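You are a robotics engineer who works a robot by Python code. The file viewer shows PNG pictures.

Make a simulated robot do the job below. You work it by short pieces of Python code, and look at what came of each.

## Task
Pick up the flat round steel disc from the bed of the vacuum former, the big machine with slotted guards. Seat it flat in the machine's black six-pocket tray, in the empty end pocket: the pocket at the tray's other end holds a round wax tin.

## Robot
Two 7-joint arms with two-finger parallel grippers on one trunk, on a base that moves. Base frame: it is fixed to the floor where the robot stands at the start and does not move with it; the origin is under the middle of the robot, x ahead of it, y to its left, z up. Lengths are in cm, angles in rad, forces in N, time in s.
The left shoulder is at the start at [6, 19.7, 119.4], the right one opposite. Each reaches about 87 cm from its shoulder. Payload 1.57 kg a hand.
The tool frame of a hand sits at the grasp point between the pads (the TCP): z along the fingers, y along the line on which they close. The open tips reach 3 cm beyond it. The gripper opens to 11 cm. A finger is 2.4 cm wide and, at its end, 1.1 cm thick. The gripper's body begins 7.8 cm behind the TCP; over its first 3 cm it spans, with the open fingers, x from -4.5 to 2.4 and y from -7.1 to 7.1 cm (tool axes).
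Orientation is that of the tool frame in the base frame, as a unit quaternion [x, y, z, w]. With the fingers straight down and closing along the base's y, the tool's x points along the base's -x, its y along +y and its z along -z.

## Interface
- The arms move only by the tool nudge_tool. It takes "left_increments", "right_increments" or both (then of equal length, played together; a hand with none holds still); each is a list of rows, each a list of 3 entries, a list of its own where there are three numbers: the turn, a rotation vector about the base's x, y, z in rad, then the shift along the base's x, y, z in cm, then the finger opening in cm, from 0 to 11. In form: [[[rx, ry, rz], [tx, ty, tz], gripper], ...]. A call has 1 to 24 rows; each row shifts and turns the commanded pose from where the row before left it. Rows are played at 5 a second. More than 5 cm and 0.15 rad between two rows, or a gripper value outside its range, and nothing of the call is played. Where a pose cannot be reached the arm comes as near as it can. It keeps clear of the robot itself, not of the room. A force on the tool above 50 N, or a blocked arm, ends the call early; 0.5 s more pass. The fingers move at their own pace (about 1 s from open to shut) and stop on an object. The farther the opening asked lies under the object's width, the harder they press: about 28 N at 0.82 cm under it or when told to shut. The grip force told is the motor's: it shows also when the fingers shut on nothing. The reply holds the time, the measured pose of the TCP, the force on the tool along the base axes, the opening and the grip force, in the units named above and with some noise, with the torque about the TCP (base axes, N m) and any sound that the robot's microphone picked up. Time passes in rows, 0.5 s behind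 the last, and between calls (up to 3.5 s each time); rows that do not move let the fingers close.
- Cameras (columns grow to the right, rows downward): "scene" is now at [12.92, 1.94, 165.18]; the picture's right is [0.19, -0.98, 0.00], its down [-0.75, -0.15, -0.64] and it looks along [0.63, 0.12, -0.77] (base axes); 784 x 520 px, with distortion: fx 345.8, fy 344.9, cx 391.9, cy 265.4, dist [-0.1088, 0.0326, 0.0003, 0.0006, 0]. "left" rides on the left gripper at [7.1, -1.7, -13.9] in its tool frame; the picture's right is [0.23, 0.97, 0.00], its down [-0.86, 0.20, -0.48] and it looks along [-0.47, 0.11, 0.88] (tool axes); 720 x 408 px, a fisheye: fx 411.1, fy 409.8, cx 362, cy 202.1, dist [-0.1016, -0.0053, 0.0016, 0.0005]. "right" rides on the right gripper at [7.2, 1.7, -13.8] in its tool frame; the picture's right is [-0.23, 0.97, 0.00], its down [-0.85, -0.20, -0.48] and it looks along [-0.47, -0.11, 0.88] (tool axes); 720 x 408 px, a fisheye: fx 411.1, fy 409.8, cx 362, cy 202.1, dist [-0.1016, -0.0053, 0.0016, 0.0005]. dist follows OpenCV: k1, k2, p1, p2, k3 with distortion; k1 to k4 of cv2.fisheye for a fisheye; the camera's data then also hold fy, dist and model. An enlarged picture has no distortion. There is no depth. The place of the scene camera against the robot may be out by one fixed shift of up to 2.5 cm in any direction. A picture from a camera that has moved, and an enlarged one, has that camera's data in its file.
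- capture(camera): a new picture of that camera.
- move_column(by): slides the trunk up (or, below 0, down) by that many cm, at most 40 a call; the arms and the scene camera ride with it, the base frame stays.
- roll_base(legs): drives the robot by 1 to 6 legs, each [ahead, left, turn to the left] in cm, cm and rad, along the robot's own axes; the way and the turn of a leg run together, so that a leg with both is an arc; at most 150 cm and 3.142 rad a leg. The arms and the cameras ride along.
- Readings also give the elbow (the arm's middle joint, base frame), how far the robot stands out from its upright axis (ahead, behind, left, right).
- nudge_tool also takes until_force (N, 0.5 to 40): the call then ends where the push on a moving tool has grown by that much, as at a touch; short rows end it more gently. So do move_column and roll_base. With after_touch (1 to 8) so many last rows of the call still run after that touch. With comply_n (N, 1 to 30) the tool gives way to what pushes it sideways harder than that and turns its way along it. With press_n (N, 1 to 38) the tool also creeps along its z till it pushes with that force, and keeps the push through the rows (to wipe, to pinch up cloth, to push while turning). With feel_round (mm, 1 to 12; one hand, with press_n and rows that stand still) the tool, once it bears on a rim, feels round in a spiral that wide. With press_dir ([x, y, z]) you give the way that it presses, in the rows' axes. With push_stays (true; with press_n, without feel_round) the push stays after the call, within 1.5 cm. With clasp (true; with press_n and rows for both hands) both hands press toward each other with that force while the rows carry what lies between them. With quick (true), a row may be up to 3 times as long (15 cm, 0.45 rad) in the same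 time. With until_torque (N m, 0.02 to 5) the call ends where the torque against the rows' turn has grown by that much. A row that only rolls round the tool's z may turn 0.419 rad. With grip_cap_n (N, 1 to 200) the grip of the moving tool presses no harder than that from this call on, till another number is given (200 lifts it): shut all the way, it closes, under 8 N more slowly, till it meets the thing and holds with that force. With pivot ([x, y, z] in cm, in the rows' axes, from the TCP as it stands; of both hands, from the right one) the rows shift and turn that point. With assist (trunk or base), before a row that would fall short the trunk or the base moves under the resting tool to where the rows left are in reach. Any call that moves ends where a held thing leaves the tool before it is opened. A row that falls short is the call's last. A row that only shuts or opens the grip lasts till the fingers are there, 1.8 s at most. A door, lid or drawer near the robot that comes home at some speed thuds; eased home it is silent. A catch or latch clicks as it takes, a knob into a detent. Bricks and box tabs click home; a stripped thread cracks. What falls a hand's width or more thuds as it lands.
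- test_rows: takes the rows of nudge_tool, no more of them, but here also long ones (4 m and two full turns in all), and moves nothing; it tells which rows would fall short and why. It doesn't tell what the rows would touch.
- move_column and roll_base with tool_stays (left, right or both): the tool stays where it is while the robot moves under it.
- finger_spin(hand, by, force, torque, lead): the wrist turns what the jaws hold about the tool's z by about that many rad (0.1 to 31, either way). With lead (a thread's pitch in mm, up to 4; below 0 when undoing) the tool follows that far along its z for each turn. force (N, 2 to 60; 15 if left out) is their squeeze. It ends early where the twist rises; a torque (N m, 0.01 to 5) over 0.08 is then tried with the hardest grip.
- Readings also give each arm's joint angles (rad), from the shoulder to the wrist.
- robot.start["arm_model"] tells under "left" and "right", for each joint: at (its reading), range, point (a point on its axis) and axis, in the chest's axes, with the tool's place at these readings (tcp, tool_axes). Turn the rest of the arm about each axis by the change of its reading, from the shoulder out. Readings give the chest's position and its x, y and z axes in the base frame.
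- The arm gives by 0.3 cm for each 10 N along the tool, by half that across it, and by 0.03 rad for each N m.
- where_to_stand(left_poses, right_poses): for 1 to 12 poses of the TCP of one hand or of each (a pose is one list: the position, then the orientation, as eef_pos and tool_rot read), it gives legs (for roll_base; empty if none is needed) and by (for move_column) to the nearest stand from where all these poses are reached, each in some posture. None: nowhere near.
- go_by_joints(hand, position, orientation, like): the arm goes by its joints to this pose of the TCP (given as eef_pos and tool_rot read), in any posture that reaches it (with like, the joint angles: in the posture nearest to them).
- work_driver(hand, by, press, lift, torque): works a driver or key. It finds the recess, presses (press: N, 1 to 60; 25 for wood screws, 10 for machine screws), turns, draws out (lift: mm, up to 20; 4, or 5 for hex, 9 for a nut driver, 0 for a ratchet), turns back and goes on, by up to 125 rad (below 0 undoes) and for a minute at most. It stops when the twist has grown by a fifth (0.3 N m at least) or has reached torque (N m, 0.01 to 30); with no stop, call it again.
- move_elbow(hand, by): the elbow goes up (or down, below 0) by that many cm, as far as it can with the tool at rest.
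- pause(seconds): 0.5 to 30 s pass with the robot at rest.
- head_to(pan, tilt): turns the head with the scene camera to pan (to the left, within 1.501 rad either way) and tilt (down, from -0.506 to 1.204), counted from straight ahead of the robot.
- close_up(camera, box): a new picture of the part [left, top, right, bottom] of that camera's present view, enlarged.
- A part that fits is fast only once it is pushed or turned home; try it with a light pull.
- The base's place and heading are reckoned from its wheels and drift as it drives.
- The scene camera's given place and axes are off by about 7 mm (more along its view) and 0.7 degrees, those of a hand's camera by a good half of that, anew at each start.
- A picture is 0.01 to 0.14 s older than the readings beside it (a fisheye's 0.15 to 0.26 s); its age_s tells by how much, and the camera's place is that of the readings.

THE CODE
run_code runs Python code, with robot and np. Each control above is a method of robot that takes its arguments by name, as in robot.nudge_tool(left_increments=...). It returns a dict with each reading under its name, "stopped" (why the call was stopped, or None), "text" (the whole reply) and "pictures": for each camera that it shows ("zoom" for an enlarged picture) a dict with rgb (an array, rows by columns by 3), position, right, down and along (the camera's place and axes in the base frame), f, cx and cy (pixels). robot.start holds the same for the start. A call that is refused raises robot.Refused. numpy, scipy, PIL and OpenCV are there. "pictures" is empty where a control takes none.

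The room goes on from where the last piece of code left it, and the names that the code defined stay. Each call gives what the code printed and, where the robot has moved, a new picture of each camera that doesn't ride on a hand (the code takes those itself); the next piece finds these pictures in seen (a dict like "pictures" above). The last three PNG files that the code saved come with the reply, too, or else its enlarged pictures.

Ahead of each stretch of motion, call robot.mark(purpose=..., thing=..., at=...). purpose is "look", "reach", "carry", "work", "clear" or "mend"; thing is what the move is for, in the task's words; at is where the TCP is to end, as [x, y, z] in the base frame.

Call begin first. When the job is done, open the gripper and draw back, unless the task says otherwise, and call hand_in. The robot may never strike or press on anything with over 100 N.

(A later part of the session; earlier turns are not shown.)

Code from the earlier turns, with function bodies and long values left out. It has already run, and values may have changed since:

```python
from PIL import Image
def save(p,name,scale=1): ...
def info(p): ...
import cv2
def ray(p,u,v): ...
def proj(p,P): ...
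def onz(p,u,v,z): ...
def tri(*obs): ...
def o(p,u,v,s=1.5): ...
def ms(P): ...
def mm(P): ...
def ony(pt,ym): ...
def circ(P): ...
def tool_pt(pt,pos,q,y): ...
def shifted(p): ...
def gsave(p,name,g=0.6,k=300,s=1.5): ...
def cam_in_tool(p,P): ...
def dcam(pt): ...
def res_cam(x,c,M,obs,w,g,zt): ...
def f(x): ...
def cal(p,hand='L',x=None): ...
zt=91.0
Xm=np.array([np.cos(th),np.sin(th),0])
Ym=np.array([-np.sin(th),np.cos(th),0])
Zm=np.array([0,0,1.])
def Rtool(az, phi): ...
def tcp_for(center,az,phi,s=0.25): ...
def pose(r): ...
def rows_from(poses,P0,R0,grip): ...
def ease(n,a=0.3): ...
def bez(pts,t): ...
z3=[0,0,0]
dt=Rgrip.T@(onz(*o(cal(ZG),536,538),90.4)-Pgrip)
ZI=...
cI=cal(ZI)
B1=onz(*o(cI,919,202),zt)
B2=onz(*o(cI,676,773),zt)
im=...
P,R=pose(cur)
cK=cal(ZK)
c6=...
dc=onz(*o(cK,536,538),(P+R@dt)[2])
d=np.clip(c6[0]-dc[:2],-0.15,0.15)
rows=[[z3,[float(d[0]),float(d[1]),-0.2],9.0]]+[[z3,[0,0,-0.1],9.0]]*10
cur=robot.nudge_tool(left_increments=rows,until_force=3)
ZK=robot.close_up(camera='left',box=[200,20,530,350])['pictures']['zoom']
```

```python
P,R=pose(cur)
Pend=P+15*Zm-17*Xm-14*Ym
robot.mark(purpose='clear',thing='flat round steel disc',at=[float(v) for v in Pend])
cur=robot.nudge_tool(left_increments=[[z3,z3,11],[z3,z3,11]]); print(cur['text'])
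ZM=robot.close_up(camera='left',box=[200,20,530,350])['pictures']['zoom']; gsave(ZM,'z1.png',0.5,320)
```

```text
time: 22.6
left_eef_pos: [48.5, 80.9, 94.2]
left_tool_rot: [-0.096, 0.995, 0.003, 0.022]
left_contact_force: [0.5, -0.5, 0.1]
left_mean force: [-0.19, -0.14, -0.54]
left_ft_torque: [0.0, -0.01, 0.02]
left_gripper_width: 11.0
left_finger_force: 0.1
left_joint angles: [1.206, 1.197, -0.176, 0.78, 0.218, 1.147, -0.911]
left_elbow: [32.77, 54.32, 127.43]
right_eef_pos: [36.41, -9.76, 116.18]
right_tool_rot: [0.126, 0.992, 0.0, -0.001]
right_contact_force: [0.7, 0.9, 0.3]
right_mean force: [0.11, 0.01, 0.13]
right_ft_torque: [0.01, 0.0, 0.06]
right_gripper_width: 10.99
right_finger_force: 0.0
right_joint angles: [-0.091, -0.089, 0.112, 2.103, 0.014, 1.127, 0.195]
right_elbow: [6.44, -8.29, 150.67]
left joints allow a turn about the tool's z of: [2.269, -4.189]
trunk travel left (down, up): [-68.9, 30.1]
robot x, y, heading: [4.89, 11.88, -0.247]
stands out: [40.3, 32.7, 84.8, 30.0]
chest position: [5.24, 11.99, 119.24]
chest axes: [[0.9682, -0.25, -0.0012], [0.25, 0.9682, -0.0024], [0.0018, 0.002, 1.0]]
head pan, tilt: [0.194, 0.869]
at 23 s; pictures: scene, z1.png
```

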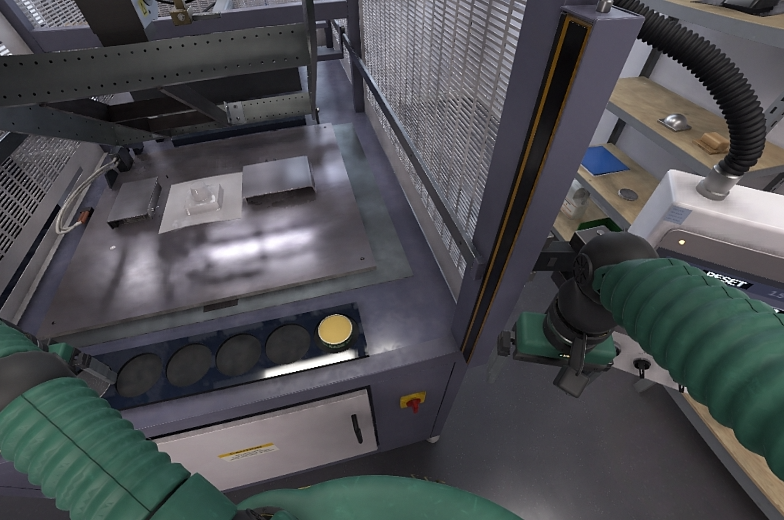

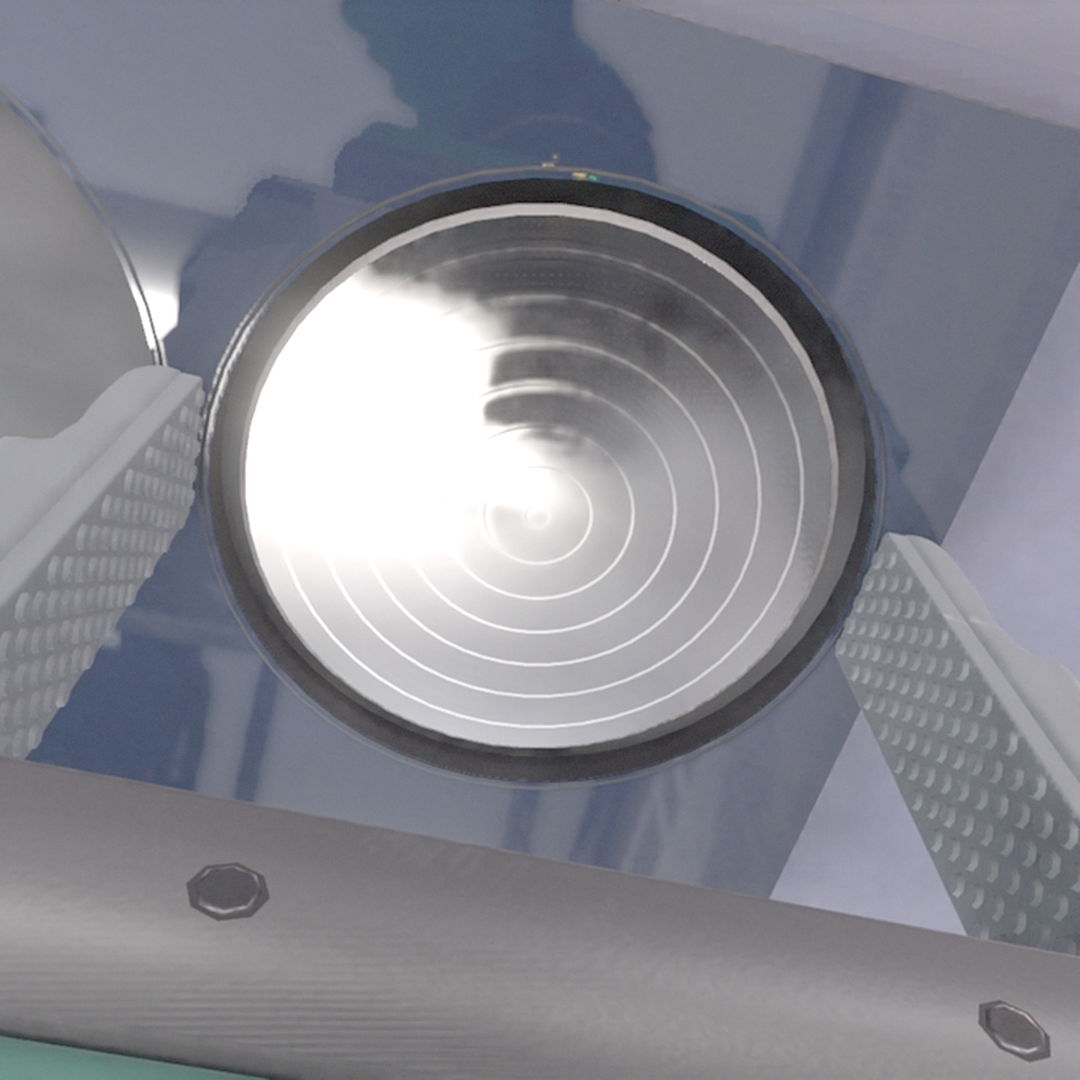

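```python
P,R=pose(cur)
poses=[(bez([P,P+11*Zm,Pend],t),R) for t in ease(10)]
rows=rows_from(poses,P,R,11)
t=robot.test_rows(left_increments=rows)['text']; print(t,max(np.linalg.norm(r_[1]) for r_ in rows))
if 'every row is in reach' in t:
    robot.mark(purpose='clear',thing='flat round steel disc',at=[float(v) for v in Pend])
    cur=robot.nudge_tool(left_increments=rows); print(cur['text'])
    L5=robot.capture(camera='left')['pictures']['left']; gsave(L5,'l1.png',s=1.6)
    ZN=robot.close_up(camera='scene',box=[0,310,180,450])['pictures']['zoom']; gsave(ZN,'z2.png')
```

```text
every row is in reach 4.603874738320299
time: 25.2
left_eef_pos: [34.53, 64.06, 109.5]
left_tool_rot: [-0.096, 0.995, 0.001, 0.024]
left_contact_force: [-0.6, 1.1, -1.3]
left_ft_torque: [-0.02, 0.02, 0.0]
left_gripper_width: 11.0
left_finger_force: 0.0
left_joint angles: [1.148, 0.257, -0.237, 1.927, 0.126, 0.941, -1.005]
left_elbow: [22.03, 38.46, 148.69]
right_eef_pos: [36.28, -9.67, 116.22]
right_tool_rot: [0.125, 0.992, 0.0, -0.001]
right_contact_force: [0.4, 1.1, -0.6]
right_ft_torque: [0.01, -0.01, 0.03]
right_gripper_width: 10.99
right_finger_force: 0.1
right_joint angles: [-0.094, -0.086, 0.115, 2.1, 0.012, 1.127, 0.202]
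right_elbow: [6.5, -8.45, 150.62]
left joints allow a turn about the tool's z of: [2.094, -4.712]
trunk travel left (down, up): [-68.9, 30.1]
robot x, y, heading: [4.89, 11.88, -0.247]
stands out: [40.3, 32.6, 65.0, 30.0]
chest position: [5.16, 11.95, 119.29]
chest axes: [[0.9683, -0.25, -0.001], [0.25, 0.9682, -0.0015], [0.0013, 0.0012, 1.0]]
head pan, tilt: [0.194, 0.869]
at 25 s; pictures: scene, l1.png, z2.png
```

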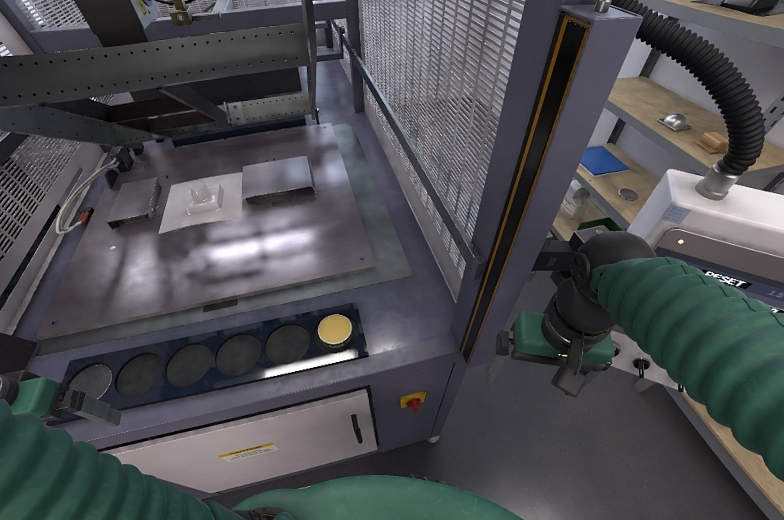

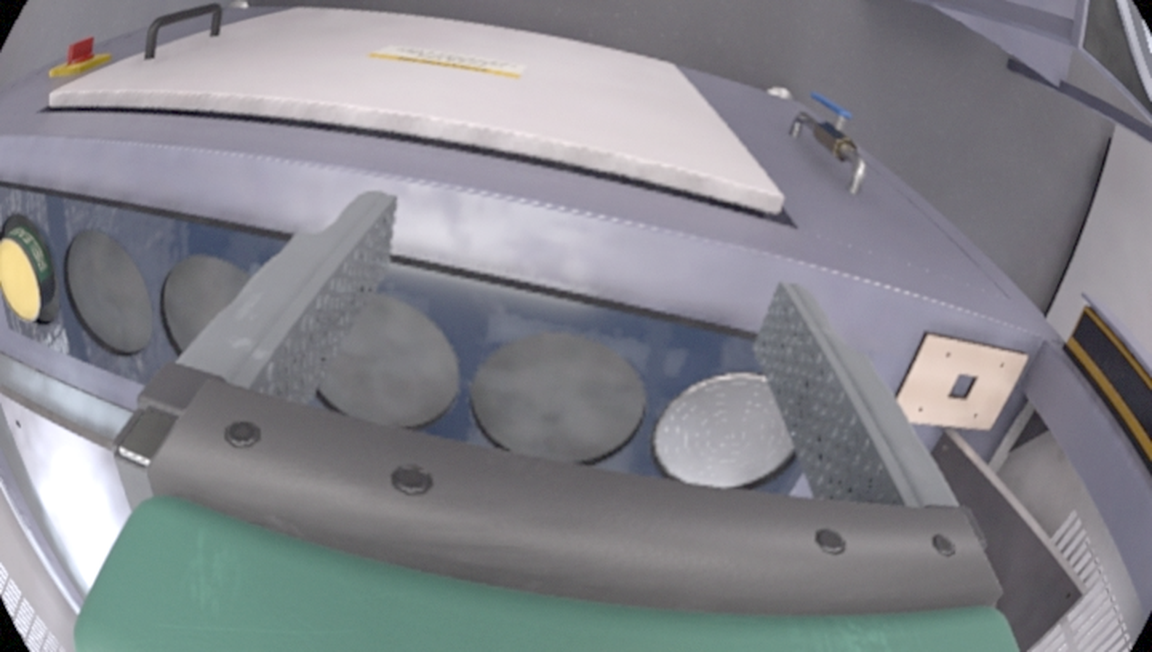

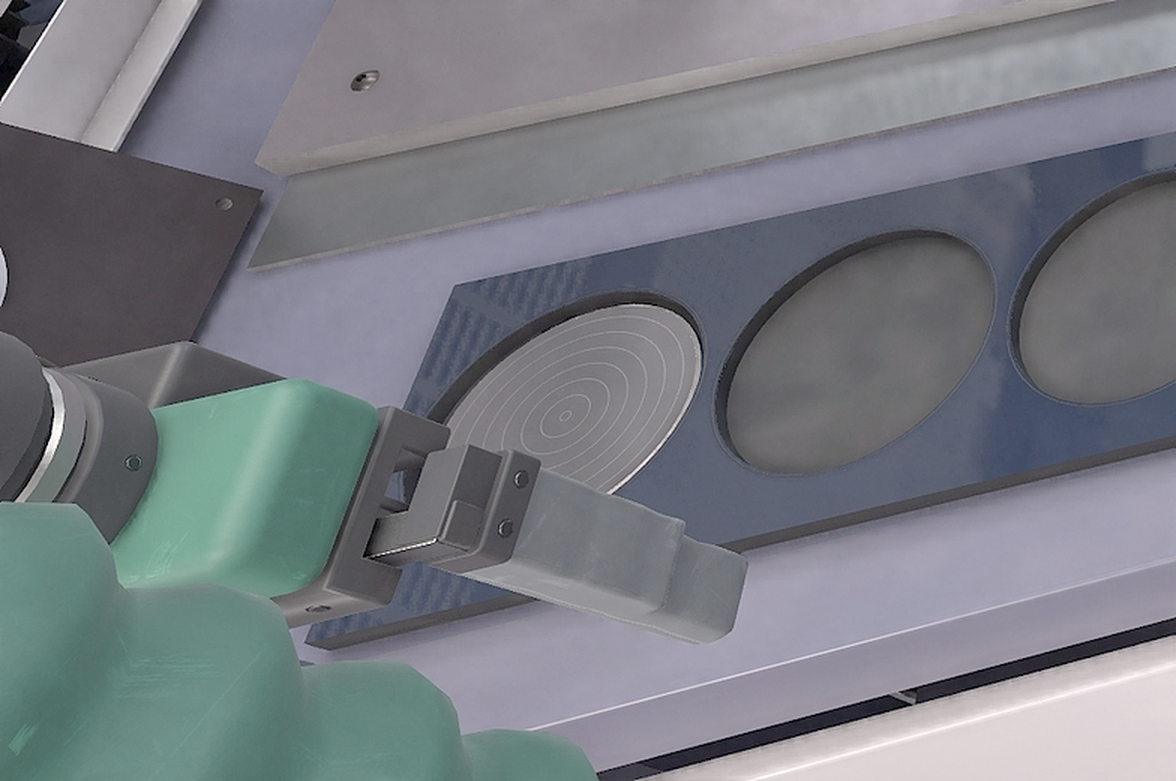

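Request:
hand_in()

```text
Handed in.
```

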